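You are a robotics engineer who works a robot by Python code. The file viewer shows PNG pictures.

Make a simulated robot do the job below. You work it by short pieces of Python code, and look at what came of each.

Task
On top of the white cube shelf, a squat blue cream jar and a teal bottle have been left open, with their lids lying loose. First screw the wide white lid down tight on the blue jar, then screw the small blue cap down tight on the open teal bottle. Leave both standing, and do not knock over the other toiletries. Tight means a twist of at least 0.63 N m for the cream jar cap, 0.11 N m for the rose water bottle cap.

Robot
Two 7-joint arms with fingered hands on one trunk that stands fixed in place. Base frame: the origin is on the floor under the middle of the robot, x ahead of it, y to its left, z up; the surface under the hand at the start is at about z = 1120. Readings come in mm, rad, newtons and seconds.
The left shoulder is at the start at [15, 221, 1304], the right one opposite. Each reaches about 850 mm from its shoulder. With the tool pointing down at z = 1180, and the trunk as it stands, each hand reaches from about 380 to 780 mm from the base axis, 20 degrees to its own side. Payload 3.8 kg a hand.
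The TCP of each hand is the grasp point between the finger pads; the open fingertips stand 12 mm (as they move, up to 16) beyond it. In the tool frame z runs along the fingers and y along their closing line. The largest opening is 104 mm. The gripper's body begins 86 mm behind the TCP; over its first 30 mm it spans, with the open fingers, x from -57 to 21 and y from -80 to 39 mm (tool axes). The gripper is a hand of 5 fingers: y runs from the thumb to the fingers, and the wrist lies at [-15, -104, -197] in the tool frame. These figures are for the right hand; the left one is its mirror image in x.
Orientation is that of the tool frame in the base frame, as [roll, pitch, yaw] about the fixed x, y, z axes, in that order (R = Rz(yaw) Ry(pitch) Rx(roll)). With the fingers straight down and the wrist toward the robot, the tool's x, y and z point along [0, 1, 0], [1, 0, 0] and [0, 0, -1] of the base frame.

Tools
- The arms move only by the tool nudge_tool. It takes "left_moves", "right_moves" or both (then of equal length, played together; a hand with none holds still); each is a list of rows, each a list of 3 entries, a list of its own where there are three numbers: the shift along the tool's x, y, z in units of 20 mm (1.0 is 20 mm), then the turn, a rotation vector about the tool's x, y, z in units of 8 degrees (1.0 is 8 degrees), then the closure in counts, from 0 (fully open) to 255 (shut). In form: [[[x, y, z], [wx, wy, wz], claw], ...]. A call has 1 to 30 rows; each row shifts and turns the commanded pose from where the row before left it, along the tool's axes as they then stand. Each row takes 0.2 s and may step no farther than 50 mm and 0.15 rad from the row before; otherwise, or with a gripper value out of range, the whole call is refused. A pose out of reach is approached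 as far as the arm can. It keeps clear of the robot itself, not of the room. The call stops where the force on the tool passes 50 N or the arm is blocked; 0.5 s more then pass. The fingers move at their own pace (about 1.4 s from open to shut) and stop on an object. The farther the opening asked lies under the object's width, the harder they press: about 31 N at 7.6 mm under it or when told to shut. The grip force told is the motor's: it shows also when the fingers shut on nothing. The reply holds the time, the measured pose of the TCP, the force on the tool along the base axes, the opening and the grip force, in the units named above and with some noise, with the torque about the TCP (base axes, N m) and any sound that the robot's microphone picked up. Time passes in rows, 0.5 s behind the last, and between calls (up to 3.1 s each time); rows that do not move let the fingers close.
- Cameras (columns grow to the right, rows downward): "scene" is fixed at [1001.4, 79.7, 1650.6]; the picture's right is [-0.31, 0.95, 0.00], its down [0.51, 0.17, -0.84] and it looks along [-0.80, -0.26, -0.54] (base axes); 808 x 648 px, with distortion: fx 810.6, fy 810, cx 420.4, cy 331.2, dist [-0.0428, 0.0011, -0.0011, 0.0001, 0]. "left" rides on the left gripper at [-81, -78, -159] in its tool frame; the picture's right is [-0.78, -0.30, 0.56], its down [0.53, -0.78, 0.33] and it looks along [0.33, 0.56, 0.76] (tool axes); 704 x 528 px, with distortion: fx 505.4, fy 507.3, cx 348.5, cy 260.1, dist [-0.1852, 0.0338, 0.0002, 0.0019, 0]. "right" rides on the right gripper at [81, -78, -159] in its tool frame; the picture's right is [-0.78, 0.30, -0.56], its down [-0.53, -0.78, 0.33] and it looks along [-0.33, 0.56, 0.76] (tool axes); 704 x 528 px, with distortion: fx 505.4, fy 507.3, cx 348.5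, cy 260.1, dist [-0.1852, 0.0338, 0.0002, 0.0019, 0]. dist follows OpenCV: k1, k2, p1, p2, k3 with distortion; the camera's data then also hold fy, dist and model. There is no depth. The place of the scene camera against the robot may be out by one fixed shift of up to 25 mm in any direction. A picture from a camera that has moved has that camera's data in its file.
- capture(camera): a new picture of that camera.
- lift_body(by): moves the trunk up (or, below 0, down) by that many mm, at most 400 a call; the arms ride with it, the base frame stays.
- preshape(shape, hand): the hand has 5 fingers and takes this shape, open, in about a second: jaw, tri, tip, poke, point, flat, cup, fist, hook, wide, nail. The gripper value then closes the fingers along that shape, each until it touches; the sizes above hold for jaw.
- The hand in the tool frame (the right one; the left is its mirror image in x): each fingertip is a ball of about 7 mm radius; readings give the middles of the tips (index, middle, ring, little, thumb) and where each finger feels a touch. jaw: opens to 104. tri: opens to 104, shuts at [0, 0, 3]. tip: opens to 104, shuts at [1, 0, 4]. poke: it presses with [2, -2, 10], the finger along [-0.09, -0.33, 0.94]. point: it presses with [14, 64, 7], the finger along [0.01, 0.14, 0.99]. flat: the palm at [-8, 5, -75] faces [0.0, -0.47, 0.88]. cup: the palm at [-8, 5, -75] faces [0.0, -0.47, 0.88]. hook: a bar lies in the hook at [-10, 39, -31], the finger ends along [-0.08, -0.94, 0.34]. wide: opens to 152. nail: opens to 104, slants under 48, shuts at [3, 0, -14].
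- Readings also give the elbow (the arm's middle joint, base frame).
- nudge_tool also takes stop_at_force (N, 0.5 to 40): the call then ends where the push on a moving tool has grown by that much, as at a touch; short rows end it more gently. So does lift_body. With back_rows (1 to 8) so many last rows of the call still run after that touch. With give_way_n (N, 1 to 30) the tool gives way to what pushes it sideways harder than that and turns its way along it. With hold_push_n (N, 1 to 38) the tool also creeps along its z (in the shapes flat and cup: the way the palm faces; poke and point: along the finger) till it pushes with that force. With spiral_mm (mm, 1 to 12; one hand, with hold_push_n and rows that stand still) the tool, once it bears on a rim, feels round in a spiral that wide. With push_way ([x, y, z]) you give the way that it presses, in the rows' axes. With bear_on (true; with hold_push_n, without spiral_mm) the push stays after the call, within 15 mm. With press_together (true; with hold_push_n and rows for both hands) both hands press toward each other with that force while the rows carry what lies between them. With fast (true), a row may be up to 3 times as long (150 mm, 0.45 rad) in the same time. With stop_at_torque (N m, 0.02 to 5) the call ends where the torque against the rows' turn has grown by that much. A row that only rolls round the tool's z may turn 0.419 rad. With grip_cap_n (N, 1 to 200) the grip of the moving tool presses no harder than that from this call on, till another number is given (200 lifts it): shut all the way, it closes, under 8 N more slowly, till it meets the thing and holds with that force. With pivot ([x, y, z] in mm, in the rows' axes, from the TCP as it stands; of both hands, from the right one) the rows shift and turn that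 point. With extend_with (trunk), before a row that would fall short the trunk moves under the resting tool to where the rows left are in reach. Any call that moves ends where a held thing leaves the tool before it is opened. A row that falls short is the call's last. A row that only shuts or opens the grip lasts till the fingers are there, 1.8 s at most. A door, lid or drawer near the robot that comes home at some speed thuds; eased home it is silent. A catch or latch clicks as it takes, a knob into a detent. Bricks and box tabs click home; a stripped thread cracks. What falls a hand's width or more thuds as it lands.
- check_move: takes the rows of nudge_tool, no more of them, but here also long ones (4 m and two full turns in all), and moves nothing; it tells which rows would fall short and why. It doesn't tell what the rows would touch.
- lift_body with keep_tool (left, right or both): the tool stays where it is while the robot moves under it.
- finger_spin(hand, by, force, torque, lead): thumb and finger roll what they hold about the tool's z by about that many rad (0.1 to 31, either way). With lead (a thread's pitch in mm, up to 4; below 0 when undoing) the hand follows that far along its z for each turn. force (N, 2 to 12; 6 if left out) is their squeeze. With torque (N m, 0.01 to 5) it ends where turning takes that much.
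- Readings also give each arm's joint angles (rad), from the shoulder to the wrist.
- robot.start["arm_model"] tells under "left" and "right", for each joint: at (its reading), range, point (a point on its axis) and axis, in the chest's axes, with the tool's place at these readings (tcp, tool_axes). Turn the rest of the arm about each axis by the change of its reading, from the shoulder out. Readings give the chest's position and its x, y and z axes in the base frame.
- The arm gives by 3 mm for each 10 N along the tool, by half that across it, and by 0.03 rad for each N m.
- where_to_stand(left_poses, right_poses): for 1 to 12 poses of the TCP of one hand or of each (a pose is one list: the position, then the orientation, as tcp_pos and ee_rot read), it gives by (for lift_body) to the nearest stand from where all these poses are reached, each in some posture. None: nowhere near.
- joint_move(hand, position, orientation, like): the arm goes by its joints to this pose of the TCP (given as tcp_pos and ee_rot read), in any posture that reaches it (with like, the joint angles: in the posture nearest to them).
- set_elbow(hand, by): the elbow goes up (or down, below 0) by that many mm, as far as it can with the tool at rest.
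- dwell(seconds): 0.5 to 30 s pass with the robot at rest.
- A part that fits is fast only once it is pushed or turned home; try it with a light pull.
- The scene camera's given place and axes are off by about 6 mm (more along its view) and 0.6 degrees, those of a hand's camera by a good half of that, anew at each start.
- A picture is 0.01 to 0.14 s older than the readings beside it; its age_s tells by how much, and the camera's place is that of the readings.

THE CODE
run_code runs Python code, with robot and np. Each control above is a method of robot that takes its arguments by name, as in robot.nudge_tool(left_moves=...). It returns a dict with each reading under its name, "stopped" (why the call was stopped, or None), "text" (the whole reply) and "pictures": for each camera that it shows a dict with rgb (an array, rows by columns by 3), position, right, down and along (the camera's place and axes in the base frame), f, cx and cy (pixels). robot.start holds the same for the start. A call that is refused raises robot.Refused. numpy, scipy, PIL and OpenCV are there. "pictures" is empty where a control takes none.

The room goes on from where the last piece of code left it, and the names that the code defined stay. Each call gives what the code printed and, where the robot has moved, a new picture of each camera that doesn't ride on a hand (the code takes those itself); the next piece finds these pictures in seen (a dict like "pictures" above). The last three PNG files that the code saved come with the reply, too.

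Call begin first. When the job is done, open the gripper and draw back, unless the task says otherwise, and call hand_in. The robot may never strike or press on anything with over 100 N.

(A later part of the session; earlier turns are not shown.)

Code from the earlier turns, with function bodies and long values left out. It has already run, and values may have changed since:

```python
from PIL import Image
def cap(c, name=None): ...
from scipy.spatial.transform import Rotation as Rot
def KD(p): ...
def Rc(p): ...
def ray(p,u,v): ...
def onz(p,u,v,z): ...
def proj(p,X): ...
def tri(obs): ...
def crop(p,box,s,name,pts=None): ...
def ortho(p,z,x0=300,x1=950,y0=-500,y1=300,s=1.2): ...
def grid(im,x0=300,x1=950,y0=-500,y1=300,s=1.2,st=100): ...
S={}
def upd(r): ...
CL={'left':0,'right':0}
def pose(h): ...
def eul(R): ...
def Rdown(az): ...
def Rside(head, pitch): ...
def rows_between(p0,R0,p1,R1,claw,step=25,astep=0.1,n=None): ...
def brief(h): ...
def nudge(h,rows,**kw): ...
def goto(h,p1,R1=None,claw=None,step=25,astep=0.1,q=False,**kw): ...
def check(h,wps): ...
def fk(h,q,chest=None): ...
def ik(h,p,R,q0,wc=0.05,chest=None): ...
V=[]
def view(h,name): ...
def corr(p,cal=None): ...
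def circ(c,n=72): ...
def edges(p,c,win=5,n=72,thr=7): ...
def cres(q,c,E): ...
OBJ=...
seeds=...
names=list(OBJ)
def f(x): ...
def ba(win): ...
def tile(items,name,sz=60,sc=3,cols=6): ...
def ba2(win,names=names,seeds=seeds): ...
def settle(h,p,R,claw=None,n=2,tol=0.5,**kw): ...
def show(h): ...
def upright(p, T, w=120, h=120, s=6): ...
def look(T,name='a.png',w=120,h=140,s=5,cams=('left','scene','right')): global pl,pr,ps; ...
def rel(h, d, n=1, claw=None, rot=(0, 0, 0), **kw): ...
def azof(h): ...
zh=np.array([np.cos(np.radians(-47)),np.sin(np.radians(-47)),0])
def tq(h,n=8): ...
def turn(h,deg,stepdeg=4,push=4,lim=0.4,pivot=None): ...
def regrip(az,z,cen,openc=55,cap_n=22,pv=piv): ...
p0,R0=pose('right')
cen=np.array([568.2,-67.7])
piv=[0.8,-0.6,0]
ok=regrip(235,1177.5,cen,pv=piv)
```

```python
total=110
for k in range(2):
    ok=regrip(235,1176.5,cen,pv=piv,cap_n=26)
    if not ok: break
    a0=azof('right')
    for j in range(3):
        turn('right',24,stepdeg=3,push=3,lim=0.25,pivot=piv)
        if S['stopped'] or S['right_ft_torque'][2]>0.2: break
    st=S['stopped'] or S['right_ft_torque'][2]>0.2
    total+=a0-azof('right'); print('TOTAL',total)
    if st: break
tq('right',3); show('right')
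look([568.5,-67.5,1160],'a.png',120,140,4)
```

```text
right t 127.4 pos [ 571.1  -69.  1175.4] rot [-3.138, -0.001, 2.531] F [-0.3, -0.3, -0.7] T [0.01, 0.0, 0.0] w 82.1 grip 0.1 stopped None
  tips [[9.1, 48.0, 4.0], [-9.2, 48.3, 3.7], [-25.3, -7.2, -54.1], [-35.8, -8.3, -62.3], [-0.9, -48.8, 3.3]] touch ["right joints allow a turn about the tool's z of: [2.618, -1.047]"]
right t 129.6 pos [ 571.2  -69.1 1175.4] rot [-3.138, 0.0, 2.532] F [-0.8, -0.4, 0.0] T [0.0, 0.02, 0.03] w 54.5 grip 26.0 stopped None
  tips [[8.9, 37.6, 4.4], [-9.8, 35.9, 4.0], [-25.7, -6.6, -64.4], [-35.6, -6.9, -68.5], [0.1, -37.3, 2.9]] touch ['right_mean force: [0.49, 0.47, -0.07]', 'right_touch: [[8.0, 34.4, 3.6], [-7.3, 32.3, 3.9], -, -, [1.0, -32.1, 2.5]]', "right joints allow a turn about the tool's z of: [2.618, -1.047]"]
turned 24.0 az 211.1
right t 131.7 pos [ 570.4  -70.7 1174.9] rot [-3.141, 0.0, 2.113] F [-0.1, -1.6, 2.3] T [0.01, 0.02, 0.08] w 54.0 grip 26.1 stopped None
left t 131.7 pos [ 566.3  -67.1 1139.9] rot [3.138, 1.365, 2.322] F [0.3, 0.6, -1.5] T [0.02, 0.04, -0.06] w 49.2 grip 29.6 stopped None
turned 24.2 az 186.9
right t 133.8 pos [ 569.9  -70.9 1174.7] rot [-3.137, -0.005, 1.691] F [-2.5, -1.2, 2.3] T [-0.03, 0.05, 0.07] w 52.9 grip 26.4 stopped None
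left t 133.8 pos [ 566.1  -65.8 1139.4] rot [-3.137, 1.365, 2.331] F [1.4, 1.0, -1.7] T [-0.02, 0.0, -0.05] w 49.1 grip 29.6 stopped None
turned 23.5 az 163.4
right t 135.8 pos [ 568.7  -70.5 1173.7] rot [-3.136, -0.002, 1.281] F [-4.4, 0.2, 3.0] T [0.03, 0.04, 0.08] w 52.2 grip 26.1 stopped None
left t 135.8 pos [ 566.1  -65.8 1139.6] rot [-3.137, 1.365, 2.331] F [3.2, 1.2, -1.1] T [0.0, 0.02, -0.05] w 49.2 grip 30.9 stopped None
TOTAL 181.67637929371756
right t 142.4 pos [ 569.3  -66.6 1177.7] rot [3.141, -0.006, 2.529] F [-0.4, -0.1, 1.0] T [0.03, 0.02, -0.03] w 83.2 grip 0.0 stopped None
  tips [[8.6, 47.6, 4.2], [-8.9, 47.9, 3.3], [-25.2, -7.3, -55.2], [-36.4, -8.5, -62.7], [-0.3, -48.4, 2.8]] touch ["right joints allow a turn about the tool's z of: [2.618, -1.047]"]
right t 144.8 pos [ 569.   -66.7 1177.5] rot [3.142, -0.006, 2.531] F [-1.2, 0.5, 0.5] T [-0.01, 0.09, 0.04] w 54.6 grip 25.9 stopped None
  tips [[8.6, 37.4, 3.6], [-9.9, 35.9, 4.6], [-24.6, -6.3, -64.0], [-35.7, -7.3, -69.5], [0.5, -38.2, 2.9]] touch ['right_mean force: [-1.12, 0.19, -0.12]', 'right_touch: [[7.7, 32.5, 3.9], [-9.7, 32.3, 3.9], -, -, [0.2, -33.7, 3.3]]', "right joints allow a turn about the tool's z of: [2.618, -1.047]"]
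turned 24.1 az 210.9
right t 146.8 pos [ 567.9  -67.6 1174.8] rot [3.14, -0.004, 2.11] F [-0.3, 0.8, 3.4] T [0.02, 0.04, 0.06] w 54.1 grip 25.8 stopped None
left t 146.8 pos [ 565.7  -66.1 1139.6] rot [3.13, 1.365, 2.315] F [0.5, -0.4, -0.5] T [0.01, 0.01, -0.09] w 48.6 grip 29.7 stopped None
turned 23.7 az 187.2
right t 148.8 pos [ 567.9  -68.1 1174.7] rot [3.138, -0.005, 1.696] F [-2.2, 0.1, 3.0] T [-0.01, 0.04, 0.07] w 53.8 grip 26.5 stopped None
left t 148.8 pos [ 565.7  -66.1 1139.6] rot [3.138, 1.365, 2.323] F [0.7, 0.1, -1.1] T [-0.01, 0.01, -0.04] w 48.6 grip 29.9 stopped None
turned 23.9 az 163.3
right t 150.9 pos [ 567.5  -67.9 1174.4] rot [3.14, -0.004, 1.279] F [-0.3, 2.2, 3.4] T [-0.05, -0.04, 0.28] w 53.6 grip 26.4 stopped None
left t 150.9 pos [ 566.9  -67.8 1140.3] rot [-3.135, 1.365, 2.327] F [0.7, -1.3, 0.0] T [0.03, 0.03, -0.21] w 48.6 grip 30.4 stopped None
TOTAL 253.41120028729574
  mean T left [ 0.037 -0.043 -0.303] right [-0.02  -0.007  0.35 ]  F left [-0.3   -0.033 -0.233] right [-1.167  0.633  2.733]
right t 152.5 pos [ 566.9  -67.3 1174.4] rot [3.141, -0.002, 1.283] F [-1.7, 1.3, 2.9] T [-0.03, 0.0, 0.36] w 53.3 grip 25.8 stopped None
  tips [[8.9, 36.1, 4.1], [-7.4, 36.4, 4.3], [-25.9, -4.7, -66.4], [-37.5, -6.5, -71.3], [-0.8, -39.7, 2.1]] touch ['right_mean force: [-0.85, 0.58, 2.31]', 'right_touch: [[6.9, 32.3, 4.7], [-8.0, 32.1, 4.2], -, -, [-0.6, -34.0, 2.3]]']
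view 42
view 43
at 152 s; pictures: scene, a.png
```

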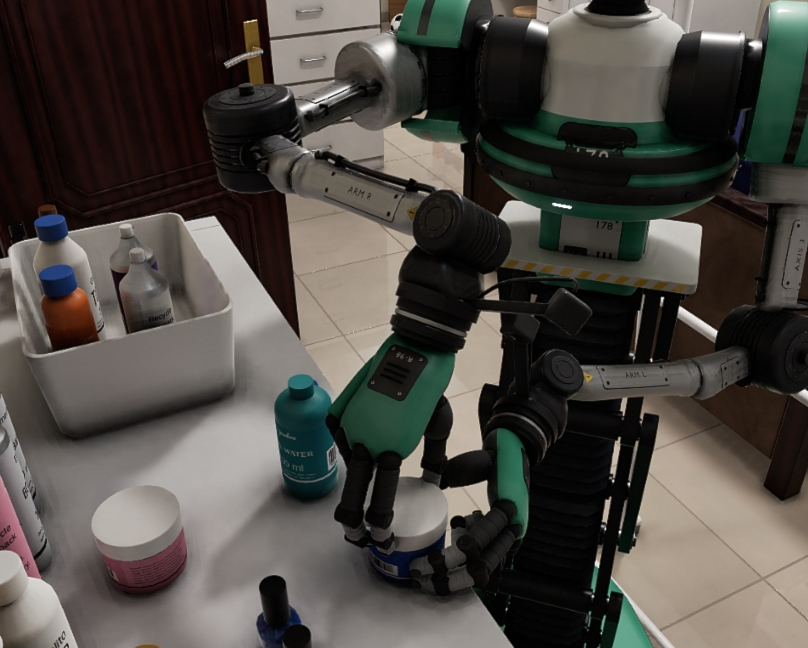

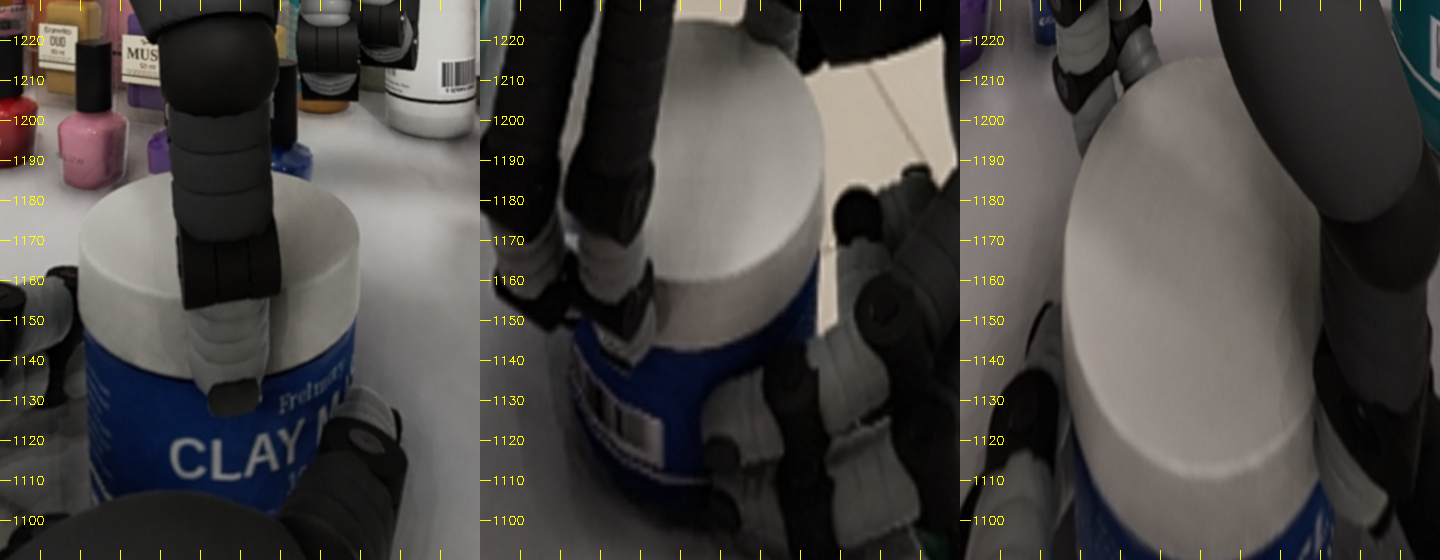

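```python
ok=regrip(205,1175.5,np.array([567.8,-67.3]),pv=piv,cap_n=31)
tq('right',2)
log=[]
for j in range(16):
    r=nudge('right',[[[0,0,0],[0,0,0.125],255]]*2+[[[0,0,0],[0,0,0],255]]*2,hold_push_n=3,pivot=piv)
    T=S['right_ft_torque'][2]; print(round(azof('right'),1),'T',T,S['left_ft_torque'][2],'F',S['right_ft_force'],S['left_ft_force'],S['right_tcp_pos'],S['right_finger_force'],S['left_finger_force'])
    if T>0.62 or S['stopped']: break
tq('right',3); show('right'); show('left')
look([568.5,-67.5,1160],'a.png',120,140,4)
```

```text
right t 156.9 pos [ 568.8  -66.3 1175.3] rot [3.138, -0.002, 2.007] F [-0.4, -0.3, 0.6] T [0.03, -0.01, -0.01] w 81.3 grip 0.1 stopped None
  tips [[9.2, 48.4, 4.2], [-8.4, 47.9, 3.9], [-24.8, -7.9, -55.2], [-35.7, -7.8, -61.9], [-0.5, -49.1, 3.6]] touch ["right joints allow a turn about the tool's z of: [2.094, -1.571]"]
right t 159.2 pos [ 568.8  -66.6 1175.4] rot [3.138, -0.002, 2.007] F [0.2, -0.6, 0.6] T [-0.02, 0.03, -0.03] w 52.6 grip 31.2 stopped None
  tips [[8.8, 35.7, 3.4], [-8.2, 34.9, 3.3], [-25.6, -6.8, -62.9], [-36.7, -6.5, -68.8], [0.8, -39.1, 2.6]] touch ['right_mean force: [-0.25, -0.3, 0.29]', 'right_touch: [[8.2, 31.9, 3.8], [-8.0, 31.1, 4.3], -, -, [0.3, -34.0, 3.2]]', "right joints allow a turn about the tool's z of: [2.094, -1.571]"]
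  mean T left [-0.005  0.03   0.035] right [-0.025  0.065 -0.005]  F left [0.35 1.35 0.1 ] right [-0.05 -0.7  -0.55]
203.2 T 0.07 -0.06 F [-0.5, 0.1, 2.5] [0.7, 0.8, -1.5] [568.6, -66.4, 1175.0] 31.0 30.4
201.2 T 0.25 -0.22 F [-0.4, -2.5, 3.8] [0.7, 2.4, -1.2] [568.3, -66.3, 1174.9] 30.9 30.1
199.7 T 0.39 -0.4 F [-0.6, -1.6, 3.2] [0.6, 1.4, -0.6] [568.2, -65.6, 1174.2] 31.1 29.6
197.4 T 0.5 -0.47 F [0.6, -0.9, 2.9] [0.6, 1.9, -0.4] [568.0, -65.7, 1174.2] 31.0 30.0
196.0 T 0.56 -0.56 F [-0.3, -2.0, 2.8] [0.5, 1.0, 0.0] [568.2, -65.7, 1174.3] 31.4 30.0
194.0 T 0.62 -0.58 F [-0.3, -1.0, 3.8] [0.2, 1.7, 0.2] [568.0, -65.8, 1174.2] 30.5 29.6
192.1 T 0.66 -0.7 F [-0.3, -1.1, 3.2] [0.6, 1.4, -0.5] [567.8, -65.5, 1174.2] 31.2 29.9
  mean T left [-0.007  0.02  -0.68 ] right [-0.01   0.05   0.703]  F left [-0.133  1.2    0.5  ] right [-0.8   -2.133  2.467]
right t 169.0 pos [ 567.8  -65.5 1174.3] rot [3.137, -0.003, 1.787] F [-0.5, -2.1, 2.5] T [0.01, 0.03, 0.71] w 50.2 grip 30.8 stopped None
  tips [[9.0, 34.9, 4.0], [-9.7, 35.6, 4.0], [-24.8, -4.2, -65.5], [-36.9, -5.3, -69.7], [0.9, -38.5, 3.0]] touch ['right_mean force: [-0.01, -1.43, 3.19]', 'right_touch: [[8.5, 32.3, 3.8], [-9.1, 30.7, 3.9], -, -, [-0.1, -34.1, 2.8]]']
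left t 169.0 pos [ 566.4  -67.7 1140.4] rot [3.136, 1.364, 2.302] F [0.0, 1.1, 0.7] T [-0.03, 0.01, -0.69] w 48.4 grip 30.0 stopped None
  tips [[-8.5, 35.7, 3.3], [9.8, 36.5, 4.0], [24.6, -4.1, -65.9], [37.5, -6.2, -70.3], [-0.4, -34.1, 2.6]] touch ['left_mean force: [0.36, 1.43, 0.64]', 'left_touch: [[-9.5, 32.2, 4.1], [8.4, 31.6, 3.1], -, -, [-0.6, -30.2, 2.9]]']
view 44
view 45
at 169 s; pictures: scene, a.png
```

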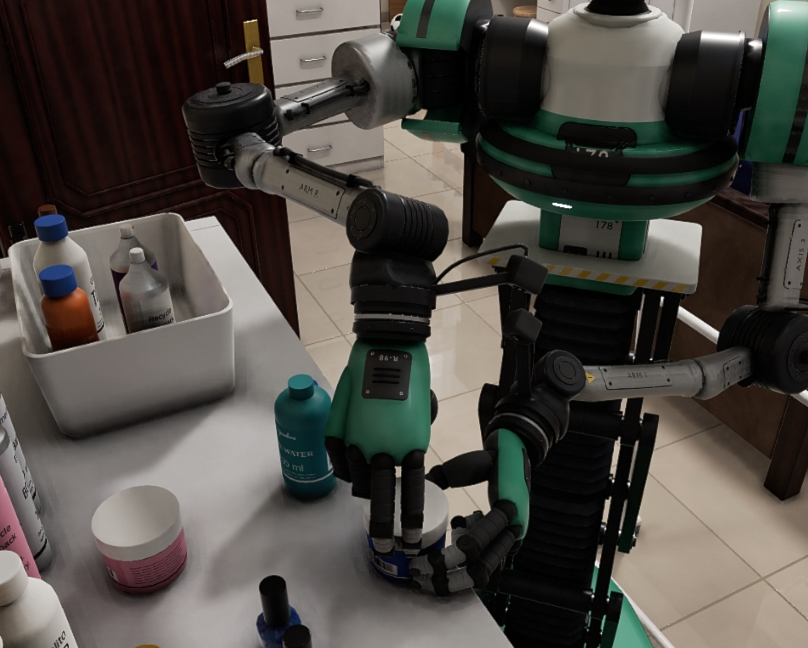

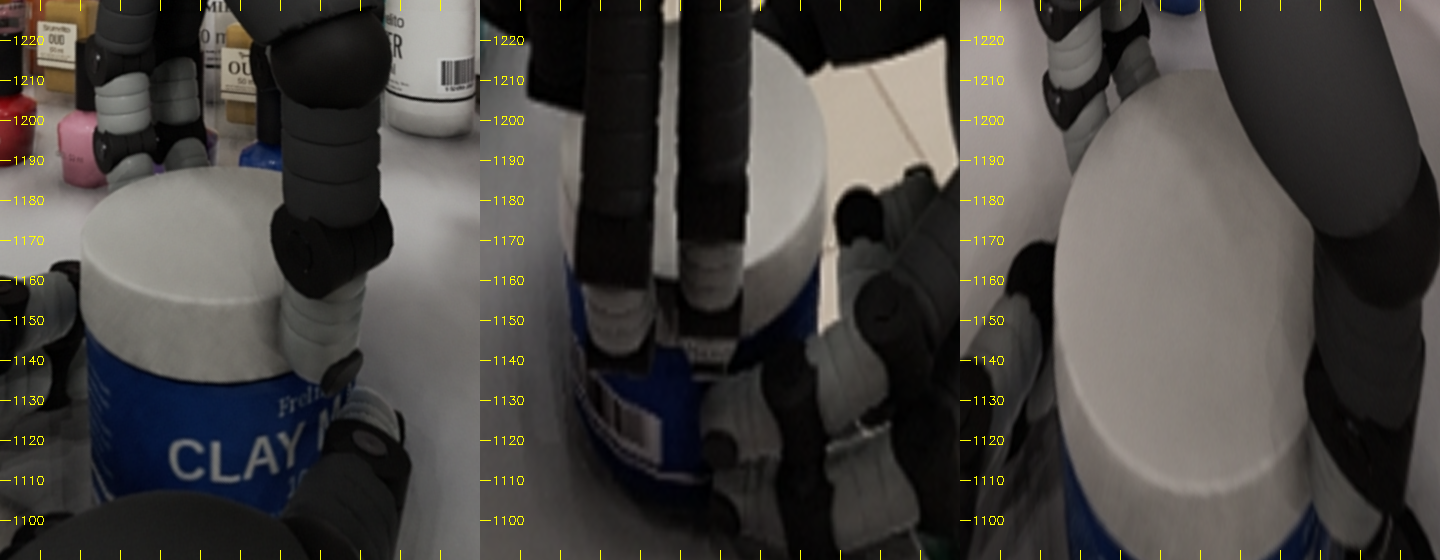

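```python
for j in range(4):
    r=nudge('right',[[[0,0,0],[0,0,0.1],255]]*2+[[[0,0,0],[0,0,0],255]]*2,hold_push_n=3,pivot=piv)
    print(round(azof('right'),1)); T,F=tq('right',3)
    if T[1][2]>0.83 or S['stopped']: break
show('right'); show('left')
```

```text
190.6
  mean T left [-0.017  0.057 -0.727] right [ 0.03 -0.01  0.74]  F left [ 0.567  2.433 -0.233] right [-1.067 -1.6    3.6  ]
189.1
  mean T left [ 0.033  0.013 -0.773] right [-0.003  0.053  0.807]  F left [ 0.467  1.233 -0.7  ] right [-0.733 -0.033  2.8  ]
187.6
  mean T left [ 0.04  -0.007 -0.81 ] right [-0.007  0.02   0.843]  F left [-0.3    1.167 -0.633] right [-0.433 -0.367  3.3  ]
right t 176.6 pos [ 567.7  -65.2 1174.1] rot [3.14, -0.005, 1.704] F [-0.5, 0.2, 3.0] T [-0.01, 0.03, 0.82] w 50.0 grip 30.6 stopped None
  tips [[8.5, 35.3, 3.9], [-8.9, 35.9, 5.1], [-24.8, -4.2, -65.5], [-36.9, -5.3, -69.7], [-0.3, -39.8, 2.4]] touch ['right_mean force: [-0.15, 0.01, 2.82]', 'right_touch: [[7.9, 31.5, 3.8], [-7.6, 32.0, 4.8], -, -, [-0.1, -33.9, 3.1]]']
left t 176.6 pos [ 566.4  -67.8 1140.1] rot [3.128, 1.365, 2.291] F [0.5, 1.8, -1.0] T [0.03, -0.02, -0.78] w 48.8 grip 29.7 stopped None
  tips [[-9.8, 36.0, 3.5], [9.8, 36.5, 4.0], [24.6, -4.1, -65.9], [37.5, -6.2, -70.3], [0.1, -33.2, 2.9]] touch ['left_mean force: [0.06, 0.66, -1.02]', 'left_touch: [[-8.6, 32.1, 3.0], [9.6, 32.6, 2.7], -, -, [-0.9, -30.0, 2.8]]']
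at 177 s; pictures: scene
```

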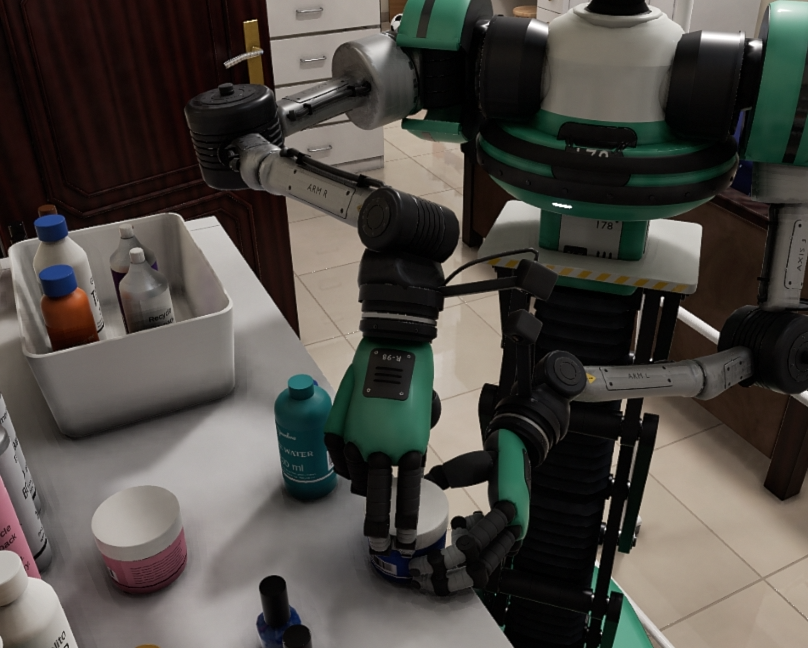

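```python
nudge('right',[[[0,0,0],[0,0,-0.125],255]]*4,pivot=piv); brief('right')
nudge('left',[[[0,0,0],[0,0,0],30]]); show('left'); brief('right')
rel('left',-zh*20+[0,0,1],4,stop_at_force=5); 
rel('left',-zh*75+[0,0,15],5); brief('left'); brief('right')
look([568.5,-66.5,1160],'a.png',120,140,4)
```

```text
right t 177.7 pos [ 568.2  -66.1 1174. ] rot [3.14, -0.003, 1.766] F [-0.3, -0.8, 4.6] T [-0.01, 0.02, 0.66] w 50.1 grip 31.1 stopped None
left t 179.4 pos [ 565.1  -67.5 1140.5] rot [3.141, 1.364, 2.33] F [-2.6, 1.6, 0.1] T [0.04, 0.02, 0.09] w 95.4 grip 0.0 stopped None
  tips [[-7.7, 49.2, 6.9], [7.6, 52.8, 3.8], [24.9, -6.8, -54.3], [36.0, -8.3, -62.0], [-0.5, -54.3, 3.3]] touch ['left_mean force: [-0.39, 0.92, -0.42]', 'left_touch: [-, -, [28.4, 26.0, -27.9], -, -]', "left joints allow a turn about the tool's z of: [4.363, -1.047]"]
right t 179.4 pos [ 567.9  -66.9 1175. ] rot [3.138, -0.003, 1.742] F [-0.2, -0.6, 2.6] T [-0.02, -0.09, -0.05] w 48.9 grip 30.4 stopped None
left t 182.1 pos [ 499.7    3.6 1157.2] rot [3.132, 1.366, 2.318] F [0.8, 0.2, 1.0] T [-0.02, 0.0, -0.03] w 93.8 grip 0.0 stopped None
right t 182.1 pos [ 568.3  -66.8 1174.9] rot [3.136, -0.003, 1.744] F [0.0, -0.6, 3.2] T [-0.01, -0.16, -0.03] w 49.0 grip 31.1 stopped None
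view 46
view 47
at 182 s; pictures: scene, a.png
```

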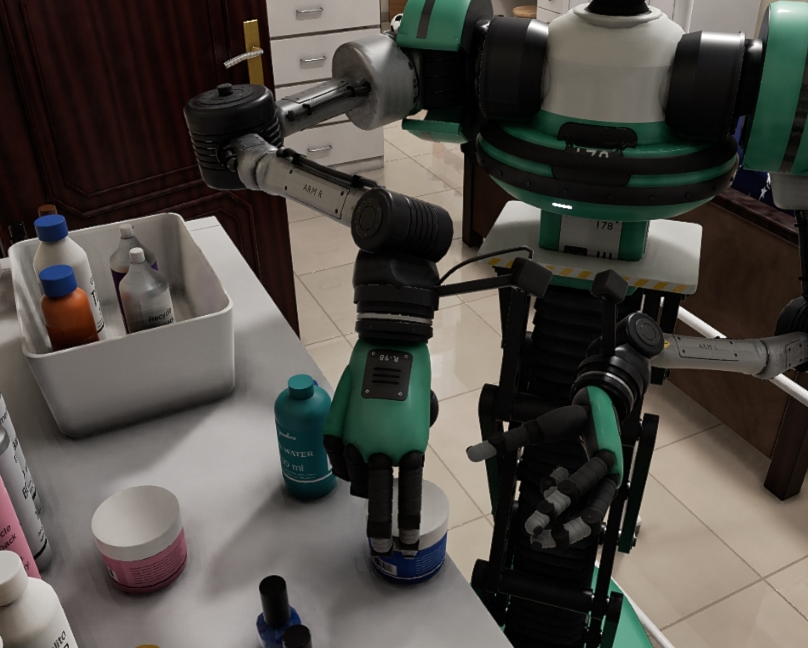

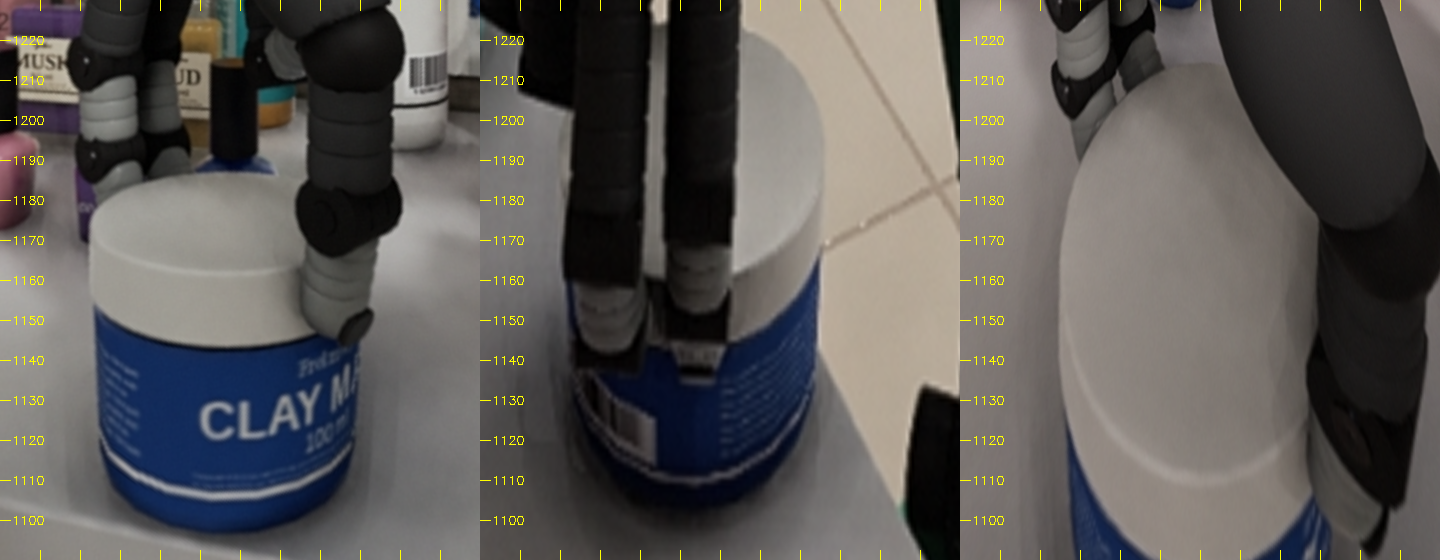

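```python
rel('right',[0,0,10],4); tq('right',2); brief('right')
look([568.5,-66.5,1160],'a.png',120,140,4)
p0,R0=pose('right'); R1=Rot.from_rotvec([0,0,np.radians(43)]).as_matrix()@R0
P1=np.r_[596,-92,p0[2]]-R1@np.array(piv)
goto('right',P1,R1,step=5,astep=0.07)
rel('right',[0,0,-14],14,stop_at_force=3.5); show('right')
look([596,-92,1160],'b.png',120,140,4)
```

```text
mean T left [ 0.015  0.035 -0.015] right [ 0.01  -0.005  0.015]  F left [ 0.25 -0.45  0.05] right [-0.6 -0.3 -1.4]
right t 184.3 pos [ 567.7  -65.7 1183.5] rot [3.141, -0.001, 1.749] F [-0.3, -0.1, -1.3] T [0.0, 0.0, 0.02] w 49.0 grip 30.8 stopped None
view 48
view 49
right t 186.9 pos [ 598.1  -92.3 1184.4] rot [3.134, -0.001, 2.498] F [0.8, -0.7, -1.6] T [0.0, 0.0, 0.0] w 49.5 grip 30.7 stopped None
   ! stopped in row 12 (right hand): the force on the tool changed by as much as was asked; the commanded pose now lies on the row's line, as far along as the tool got
right t 189.9 pos [ 598.3  -93.2 1174.9] rot [3.135, -0.002, 2.496] F [-1.1, 0.2, -0.4] T [0.03, 0.0, 0.0] w 49.3 grip 30.1 stopped stopped in row 12 (right hand): the force on the tool changed by as much as was asked; the commanded pose now lies on the row's line, as far along as the tool got
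  tips [[8.5, 35.3, 4.3], [-9.2, 34.9, 4.6], [-24.8, -4.2, -65.5], [-36.9, -5.3, -69.7], [-0.4, -37.9, 3.0]] touch ['right_touch: [[7.8, 31.6, 4.3], [-6.8, 31.0, 3.6], -, -, [-0.2, -34.4, 1.5]]', "right joints allow a turn about the tool's z of: [2.443, -0.698]"]
view 50
view 51
at 190 s; pictures: scene, a.png, b.png
```

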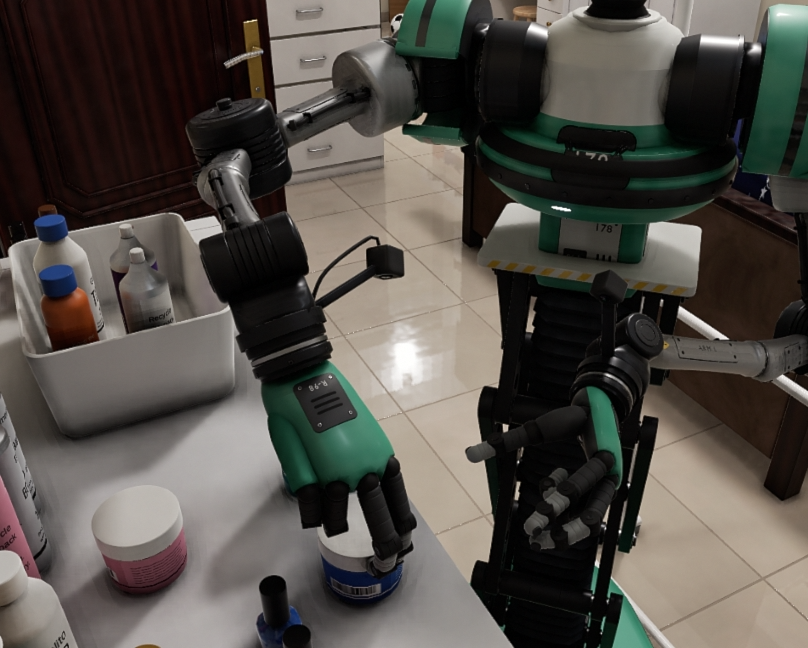

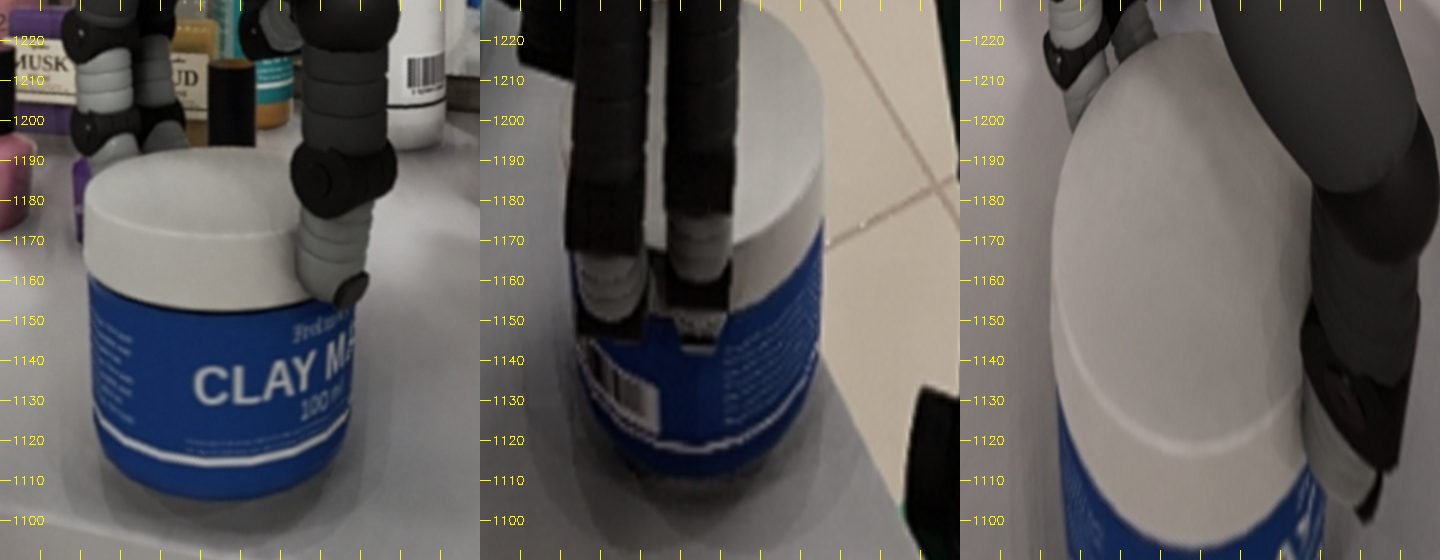

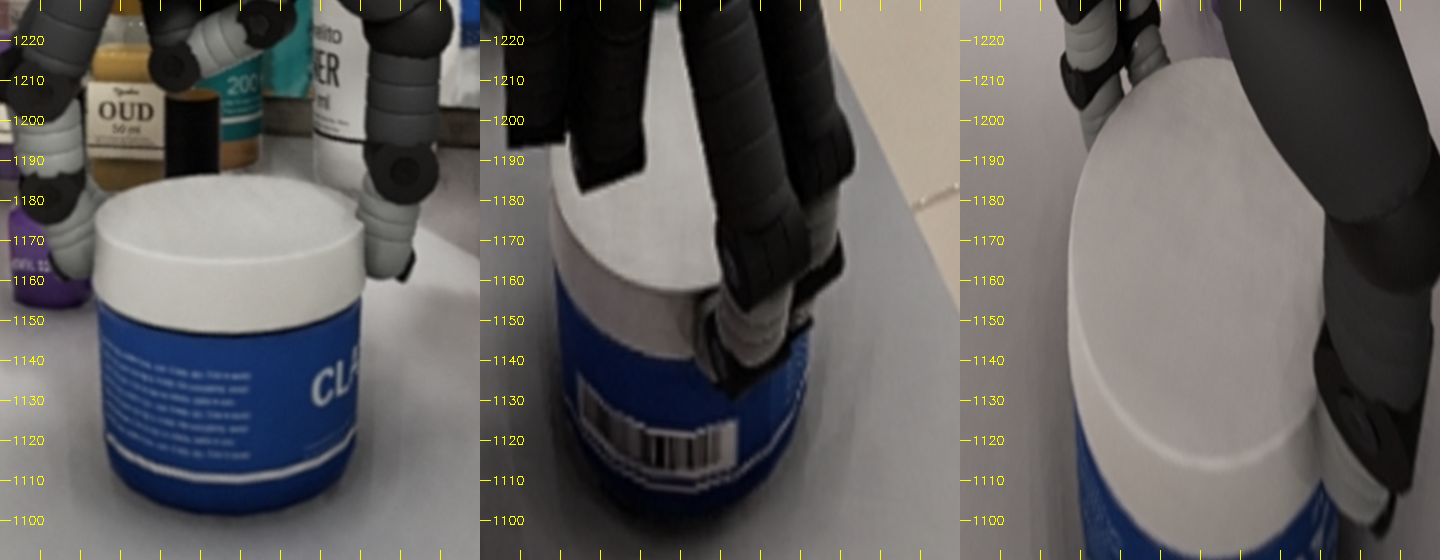

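```python
nudge('right',[[[0,0,0],[0,0,0],55]]); brief('right')
rel('right',[0,0,20],4); rel('right',[0,0,130],6); brief('right')
goto('right',[400,-215,1330],Rdown(190)); print(S['right_joint angles'],S['right_elbow'])
pa=view('right','a.png'); ia=len(V)-1
goto('right',[370,-250,1340],Rdown(160)); print(S['right_joint angles'],S['right_elbow'])
pb=view('right','b.png'); ib=len(V)-1
```

```text
right t 191.4 pos [ 598.5  -93.3 1174.5] rot [3.136, 0.0, 2.497] F [0.0, 0.0, 0.8] T [0.0, 0.0, -0.04] w 83.1 grip 0.0 stopped None
right t 194.3 pos [ 598.2  -91.9 1325.2] rot [3.137, 0.0, 2.495] F [0.3, 0.5, -0.1] T [-0.01, 0.0, 0.01] w 82.3 grip 0.0 stopped None
right t 196.8 pos [ 399.4 -214.4 1330.5] rot [3.138, -0.001, 1.747] F [-0.5, -0.7, 0.2] T [0.02, 0.03, 0.03] w 82.3 grip 0.1 stopped None
[1.691, 1.283, -1.196, 2.239, 1.445, -1.475, 0.785] [118.2, -494.6, 1404.5]
view 52
right t 198.5 pos [ 370.1 -250.4 1339.3] rot [-3.137, 0.008, 1.223] F [0.0, 0.1, 0.4] T [0.0, -0.02, 0.0] w 82.3 grip 0.1 stopped None
[1.744, 1.272, -1.18, 2.325, 1.346, -1.815, 1.285] [120.2, -493.8, 1412.4]
view 53
at 198 s; pictures: scene, a.png, b.png
```

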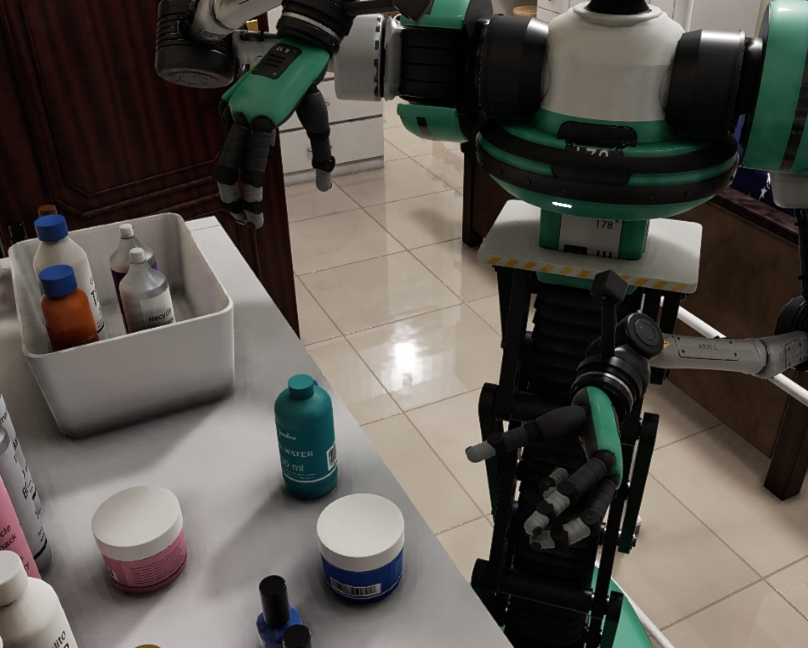

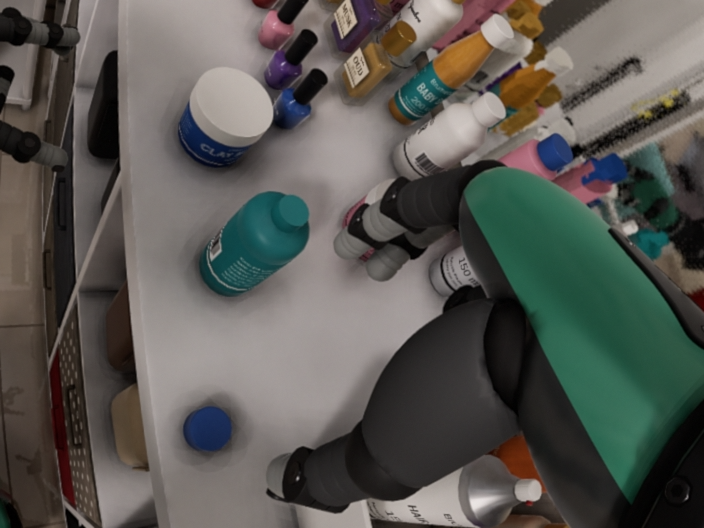

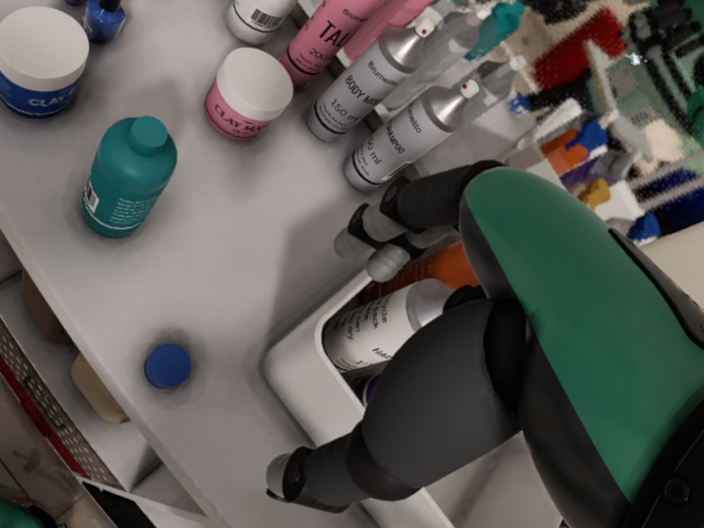

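```python
seeds2={'jar':seeds['jar'],'lid':{**seeds['lid'],9:0,10:0},'bot':{**seeds['bot'],ia:0,ib:0},'cap':{**seeds['cap'],ia:0,ib:0}}
ED=ba2(3,names,seeds2)
print('rim corner',tri([(corr(V[ib]),315,330),(corr(V[1]),189,403)]))
for z in (1200,1220):
    print(z,[onz(corr(V[ib]),*uv,z).round() for uv in((315,330),(365,268),(360,418),(460,528))],[onz(corr(V[1]),*uv,z).round() for uv in((189,403),(205,376),(300,345),(385,328),(235,528))])
print('can top',tri([(corr(V[ia]),528,490),(corr(V[1]),328,398)]))
Image.fromarray(np.hstack([grid(ortho(corr(V[k]),1215,250,600,-500,-100,2),250,600,-500,-100,2,50) for k in (1,ib)])).save('a.png')
```

```text
[ 1.71   1.17   0.767 -0.037  0.349  0.032] {'jar': array([ 585.005, -105.803, 1172.65 ,   27.78 ]), 'lid': array([ 636.941,  -14.821, 1135.805,   33.845]), 'bot': array([ 510.028, -180.562, 1236.931,   10.881]), 'cap': array([ 396.351, -239.977, 1138.025,   15.427])}
[[-0.076 -0.037 -0.05 ]
 [ 0.14   0.064  0.034]
 [ 0.059  0.001  0.022]
 [-0.063 -0.049  0.04 ]
 [ 0.064 -0.032 -0.012]
 [ 0.009  0.013  0.001]
 [-0.075  0.004  0.006]
 [ 0.022  0.157  0.028]
 [-0.1    0.016 -0.036]
 [ 0.071 -0.004  0.009]
 [-0.041 -0.103 -0.065]
 [-0.015  0.009  0.026]]
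[1.206 0.893 1.558 0.114 0.089 0.086 0.433 0.418 2.13  0.071 0.525 0.443 2.215 0.087 0.4   0.394 2.068 0.052 0.501 0.479 2.344 0.084]
rim corner (array([ 406.9  , -306.352, 1229.789]), [6.5, 6.5])
1200 [array([ 423., -323., 1200.]), array([ 481., -366., 1200.]), array([ 366., -362., 1200.]), array([ 286., -458., 1200.])] [array([ 407., -315., 1200.]), array([ 433., -317., 1200.]), array([ 501., -386., 1200.]), array([ 567., -468., 1200.]), array([ 334., -391., 1200.])]
1220 [array([ 417., -311., 1220.]), array([ 471., -351., 1220.]), array([ 363., -348., 1220.]), array([ 288., -437., 1220.])] [array([ 403., -310., 1220.]), array([ 427., -313., 1220.]), array([ 492., -377., 1220.]), array([ 555., -456., 1220.]), array([ 333., -382., 1220.])]
can top (array([ 435.996, -385.982, 1286.521]), [0.2, 0.2])
at 198 s; pictures: a.png
```

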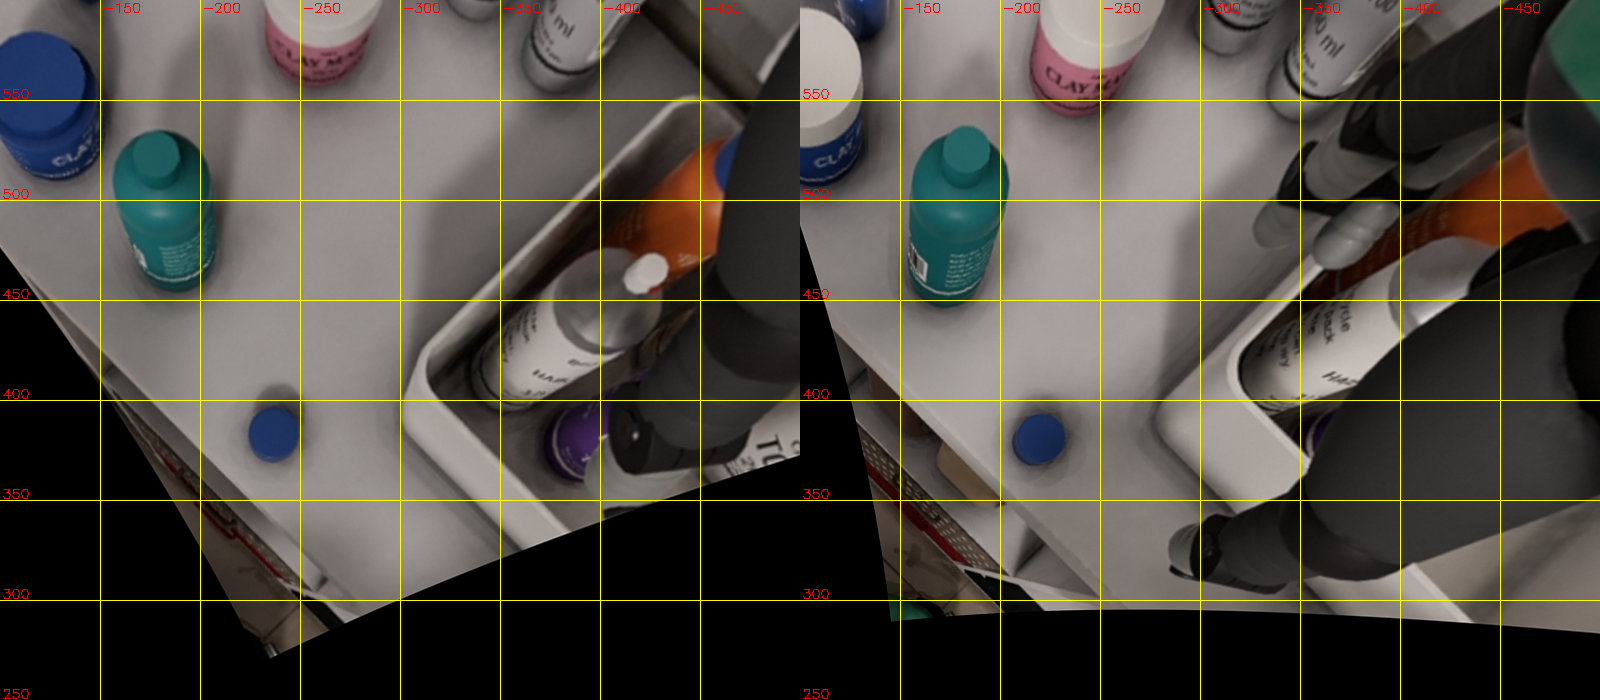

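```python
C=OBJ['cap']
print(check('right',[([C[0],C[1],1270],Rdown(125)),([C[0],C[1],1135],Rdown(125))])['text'])
x,e,m,pts=ik('right',np.array([C[0],C[1],1135]),Rdown(125),np.array(S['right_joint angles'])); print(x,e,m,pts)
```

```text
every row is in reach
right fingertips at the last pose, as now bent (base frame): [[431.0, -275.0, 1132.0], [416.0, -285.0, 1132.0], [372.0, -249.0, 1192.0], [362.0, -255.0, 1198.0], [368.0, -201.0, 1133.0]]
[ 1.705  1.023 -1.868  2.25   0.984 -1.764  2.18 ] 0.009609443314610078 0.24348773010467872 [[  10.6   -151.9   1379.795]
 [  10.6   -220.9   1379.802]
 [  55.836 -295.667 1385.865]
 [ 186.436 -455.499 1394.748]
 [ 249.302 -369.    1373.55 ]
 [ 324.13  -163.022 1332.282]
 [ 343.158 -190.137 1288.31 ]]
at 198 s; pictures: scene
```

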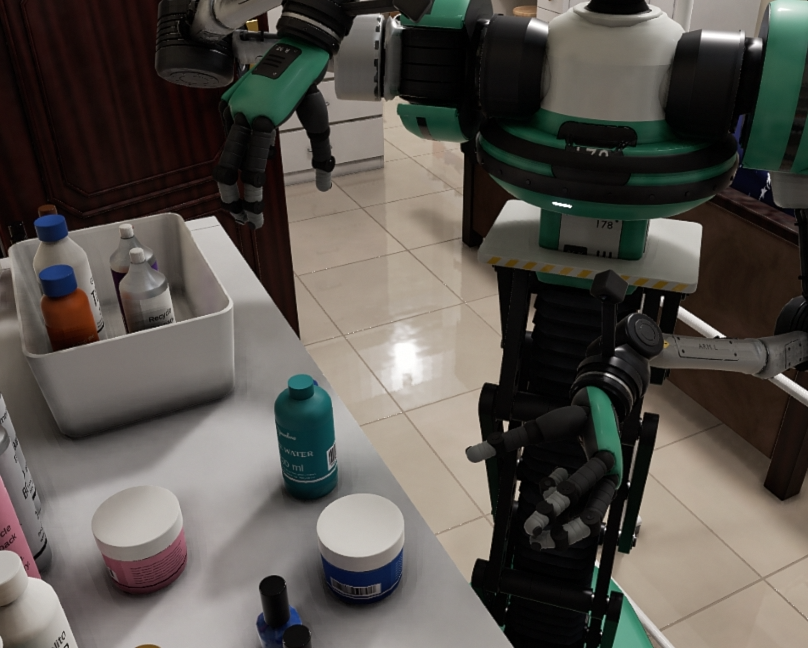

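```python
Rc_=Rdown(125)
goto('right',[C[0]-3,C[1]+3,1270],Rc_,claw=125,step=15); print(S['right_joint angles'],S['right_elbow'])
goto('right',[C[0]-2,C[1]+2,1200],Rc_,step=5,stop_at_force=3); 
ps=cap('scene','tmp.jpg'); pr=view('right','a.png')
if not S['stopped']:
    goto('right',[C[0],C[1],1160],Rc_,step=5,stop_at_force=3); show('right'); print(S['right_joint angles'],S['right_elbow'])
pr=view('right','tmp.jpg')
crop(pr,(200,220,480,500),3,'b.png',proj(corr(pr),circ(C,36)))
```

```text
right t 200.5 pos [ 394.3 -238.9 1270.8] rot [-3.139, -0.001, 0.609] F [-0.1, -0.6, -1.0] T [0.0, -0.02, 0.01] w 52.8 grip 0.0 stopped None
[1.862, 1.028, -1.588, 2.224, 1.258, -1.993, 2.016] [177.9, -454.4, 1431.3]
right t 203.8 pos [ 392.5 -239.  1199.2] rot [-3.138, 0.002, 0.611] F [-0.2, 0.3, 0.6] T [0.0, -0.01, -0.01] w 52.8 grip 0.0 stopped None
view 54
right t 205.8 pos [ 397.4 -237.7 1161.6] rot [3.137, -0.002, 0.61] F [-0.6, 0.4, -0.3] T [-0.01, 0.03, -0.01] w 52.8 grip 0.0 stopped None
right t 205.8 pos [ 397.4 -237.7 1161.6] rot [3.137, -0.002, 0.61] F [-0.6, 0.4, -0.3] T [-0.01, 0.03, -0.01] w 52.8 grip 0.0 stopped None
  tips [[9.2, 33.9, 3.5], [-8.3, 33.2, 3.8], [-24.9, -6.9, -54.6], [-36.6, -8.1, -62.2], [-0.3, -34.4, 3.7]] touch ["right joints allow a turn about the tool's z of: [0.873, -4.887]"]
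[1.813, 1.014, -1.892, 2.258, 1.063, -1.778, 2.171] [184.2, -453.5, 1413.8]
view 55
at 206 s; pictures: scene, a.png, b.png
```

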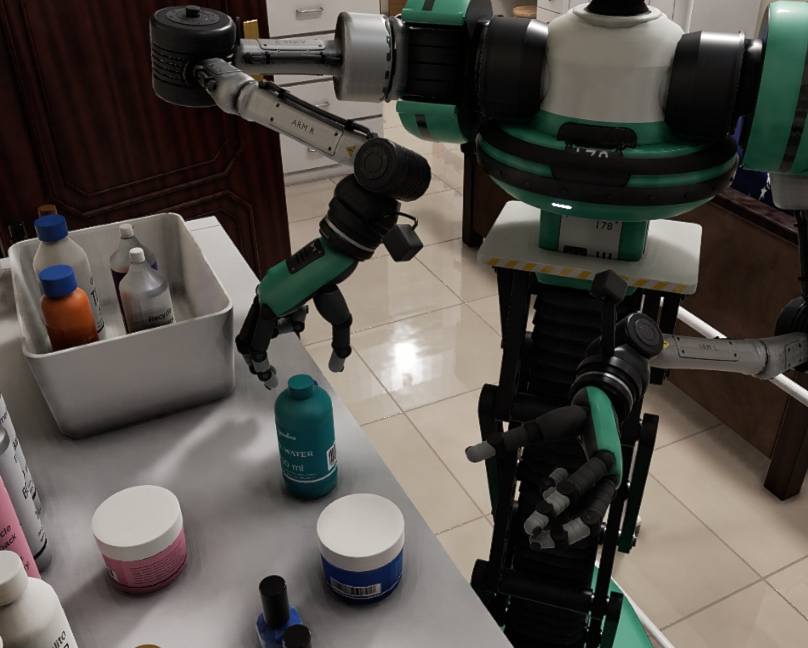

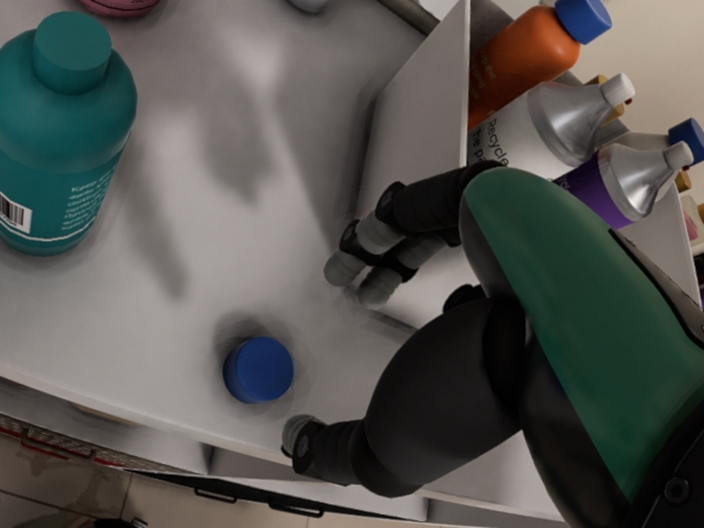

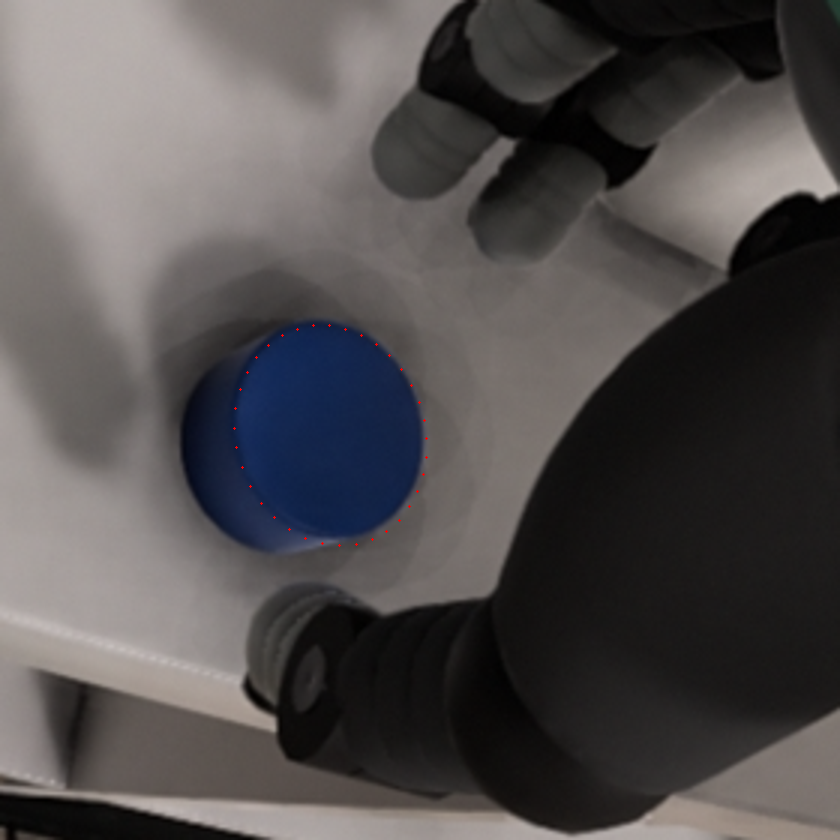

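```python
Pc=np.array([396.6,-239.5,1134.5])
goto('right',Pc+[0,0,8],Rc_,step=4,stop_at_force=3)
if not S['stopped']: goto('right',Pc,Rc_,step=2,stop_at_force=3)
show('right')
if not S['stopped']:
    nudge('right',[[[0,0,0],[0,0,0],255]],grip_cap_n=5); show('right')
    nudge('right',[[[0,0,0],[0,0,0],255]]*3,grip_cap_n=14); show('right')
pr=view('right','a.png'); pg,Rg=pose('right')
```

```text
right t 207.2 pos [ 395.8 -240.6 1142.1] rot [3.134, -0.004, 0.613] F [0.1, 1.2, 0.1] T [-0.01, 0.0, 0.01] w 52.8 grip 0.0 stopped None
right t 208.3 pos [ 395.8 -240.5 1134.5] rot [-3.139, 0.001, 0.612] F [-1.0, 0.0, 0.0] T [0.01, 0.05, 0.02] w 52.8 grip 0.0 stopped None
right t 208.3 pos [ 395.8 -240.5 1134.5] rot [-3.139, 0.001, 0.612] F [-1.0, 0.0, 0.0] T [0.01, 0.05, 0.02] w 52.8 grip 0.0 stopped None
  tips [[9.2, 33.9, 3.5], [-8.3, 33.2, 3.8], [-24.9, -6.9, -54.6], [-36.6, -8.1, -62.2], [-0.3, -34.4, 3.7]] touch ["right joints allow a turn about the tool's z of: [0.873, -4.887]"]
right t 210.0 pos [ 395.8 -240.6 1134.8] rot [-3.137, 0.001, 0.612] F [0.4, -0.3, 0.2] T [0.01, 0.0, 0.0] w 25.6 grip 2.6 stopped None
  tips [[7.3, 16.5, 4.5], [-8.8, 17.3, 4.8], [-24.9, -6.9, -54.6], [-36.6, -8.1, -62.2], [-0.6, -23.6, 2.4]] touch ['right_mean force: [-0.19, 0.22, 0.18]', 'right_touch: [[6.9, 11.2, 4.0], [-5.3, 12.3, 4.4], -, -, [0.3, -17.3, 3.4]]', "right joints allow a turn about the tool's z of: [0.873, -4.887]"]
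right t 211.1 pos [ 395.7 -240.6 1134.9] rot [-3.137, 0.001, 0.612] F [0.0, -0.4, 1.2] T [-0.02, -0.02, 0.0] w 21.9 grip 11.8 stopped None
  tips [[9.2, 16.4, 4.1], [-7.6, 17.1, 3.1], [-24.5, -6.5, -63.6], [-35.4, -5.7, -68.7], [-0.1, -20.4, 3.0]] touch ['right_mean force: [0.03, 0.06, 0.35]', 'right_touch: [[7.2, 12.4, 4.1], [-6.0, 12.8, 4.2], -, -, [0.3, -16.2, 3.2]]', "right joints allow a turn about the tool's z of: [0.873, -4.887]"]
view 56
at 211 s; pictures: scene, a.png
```

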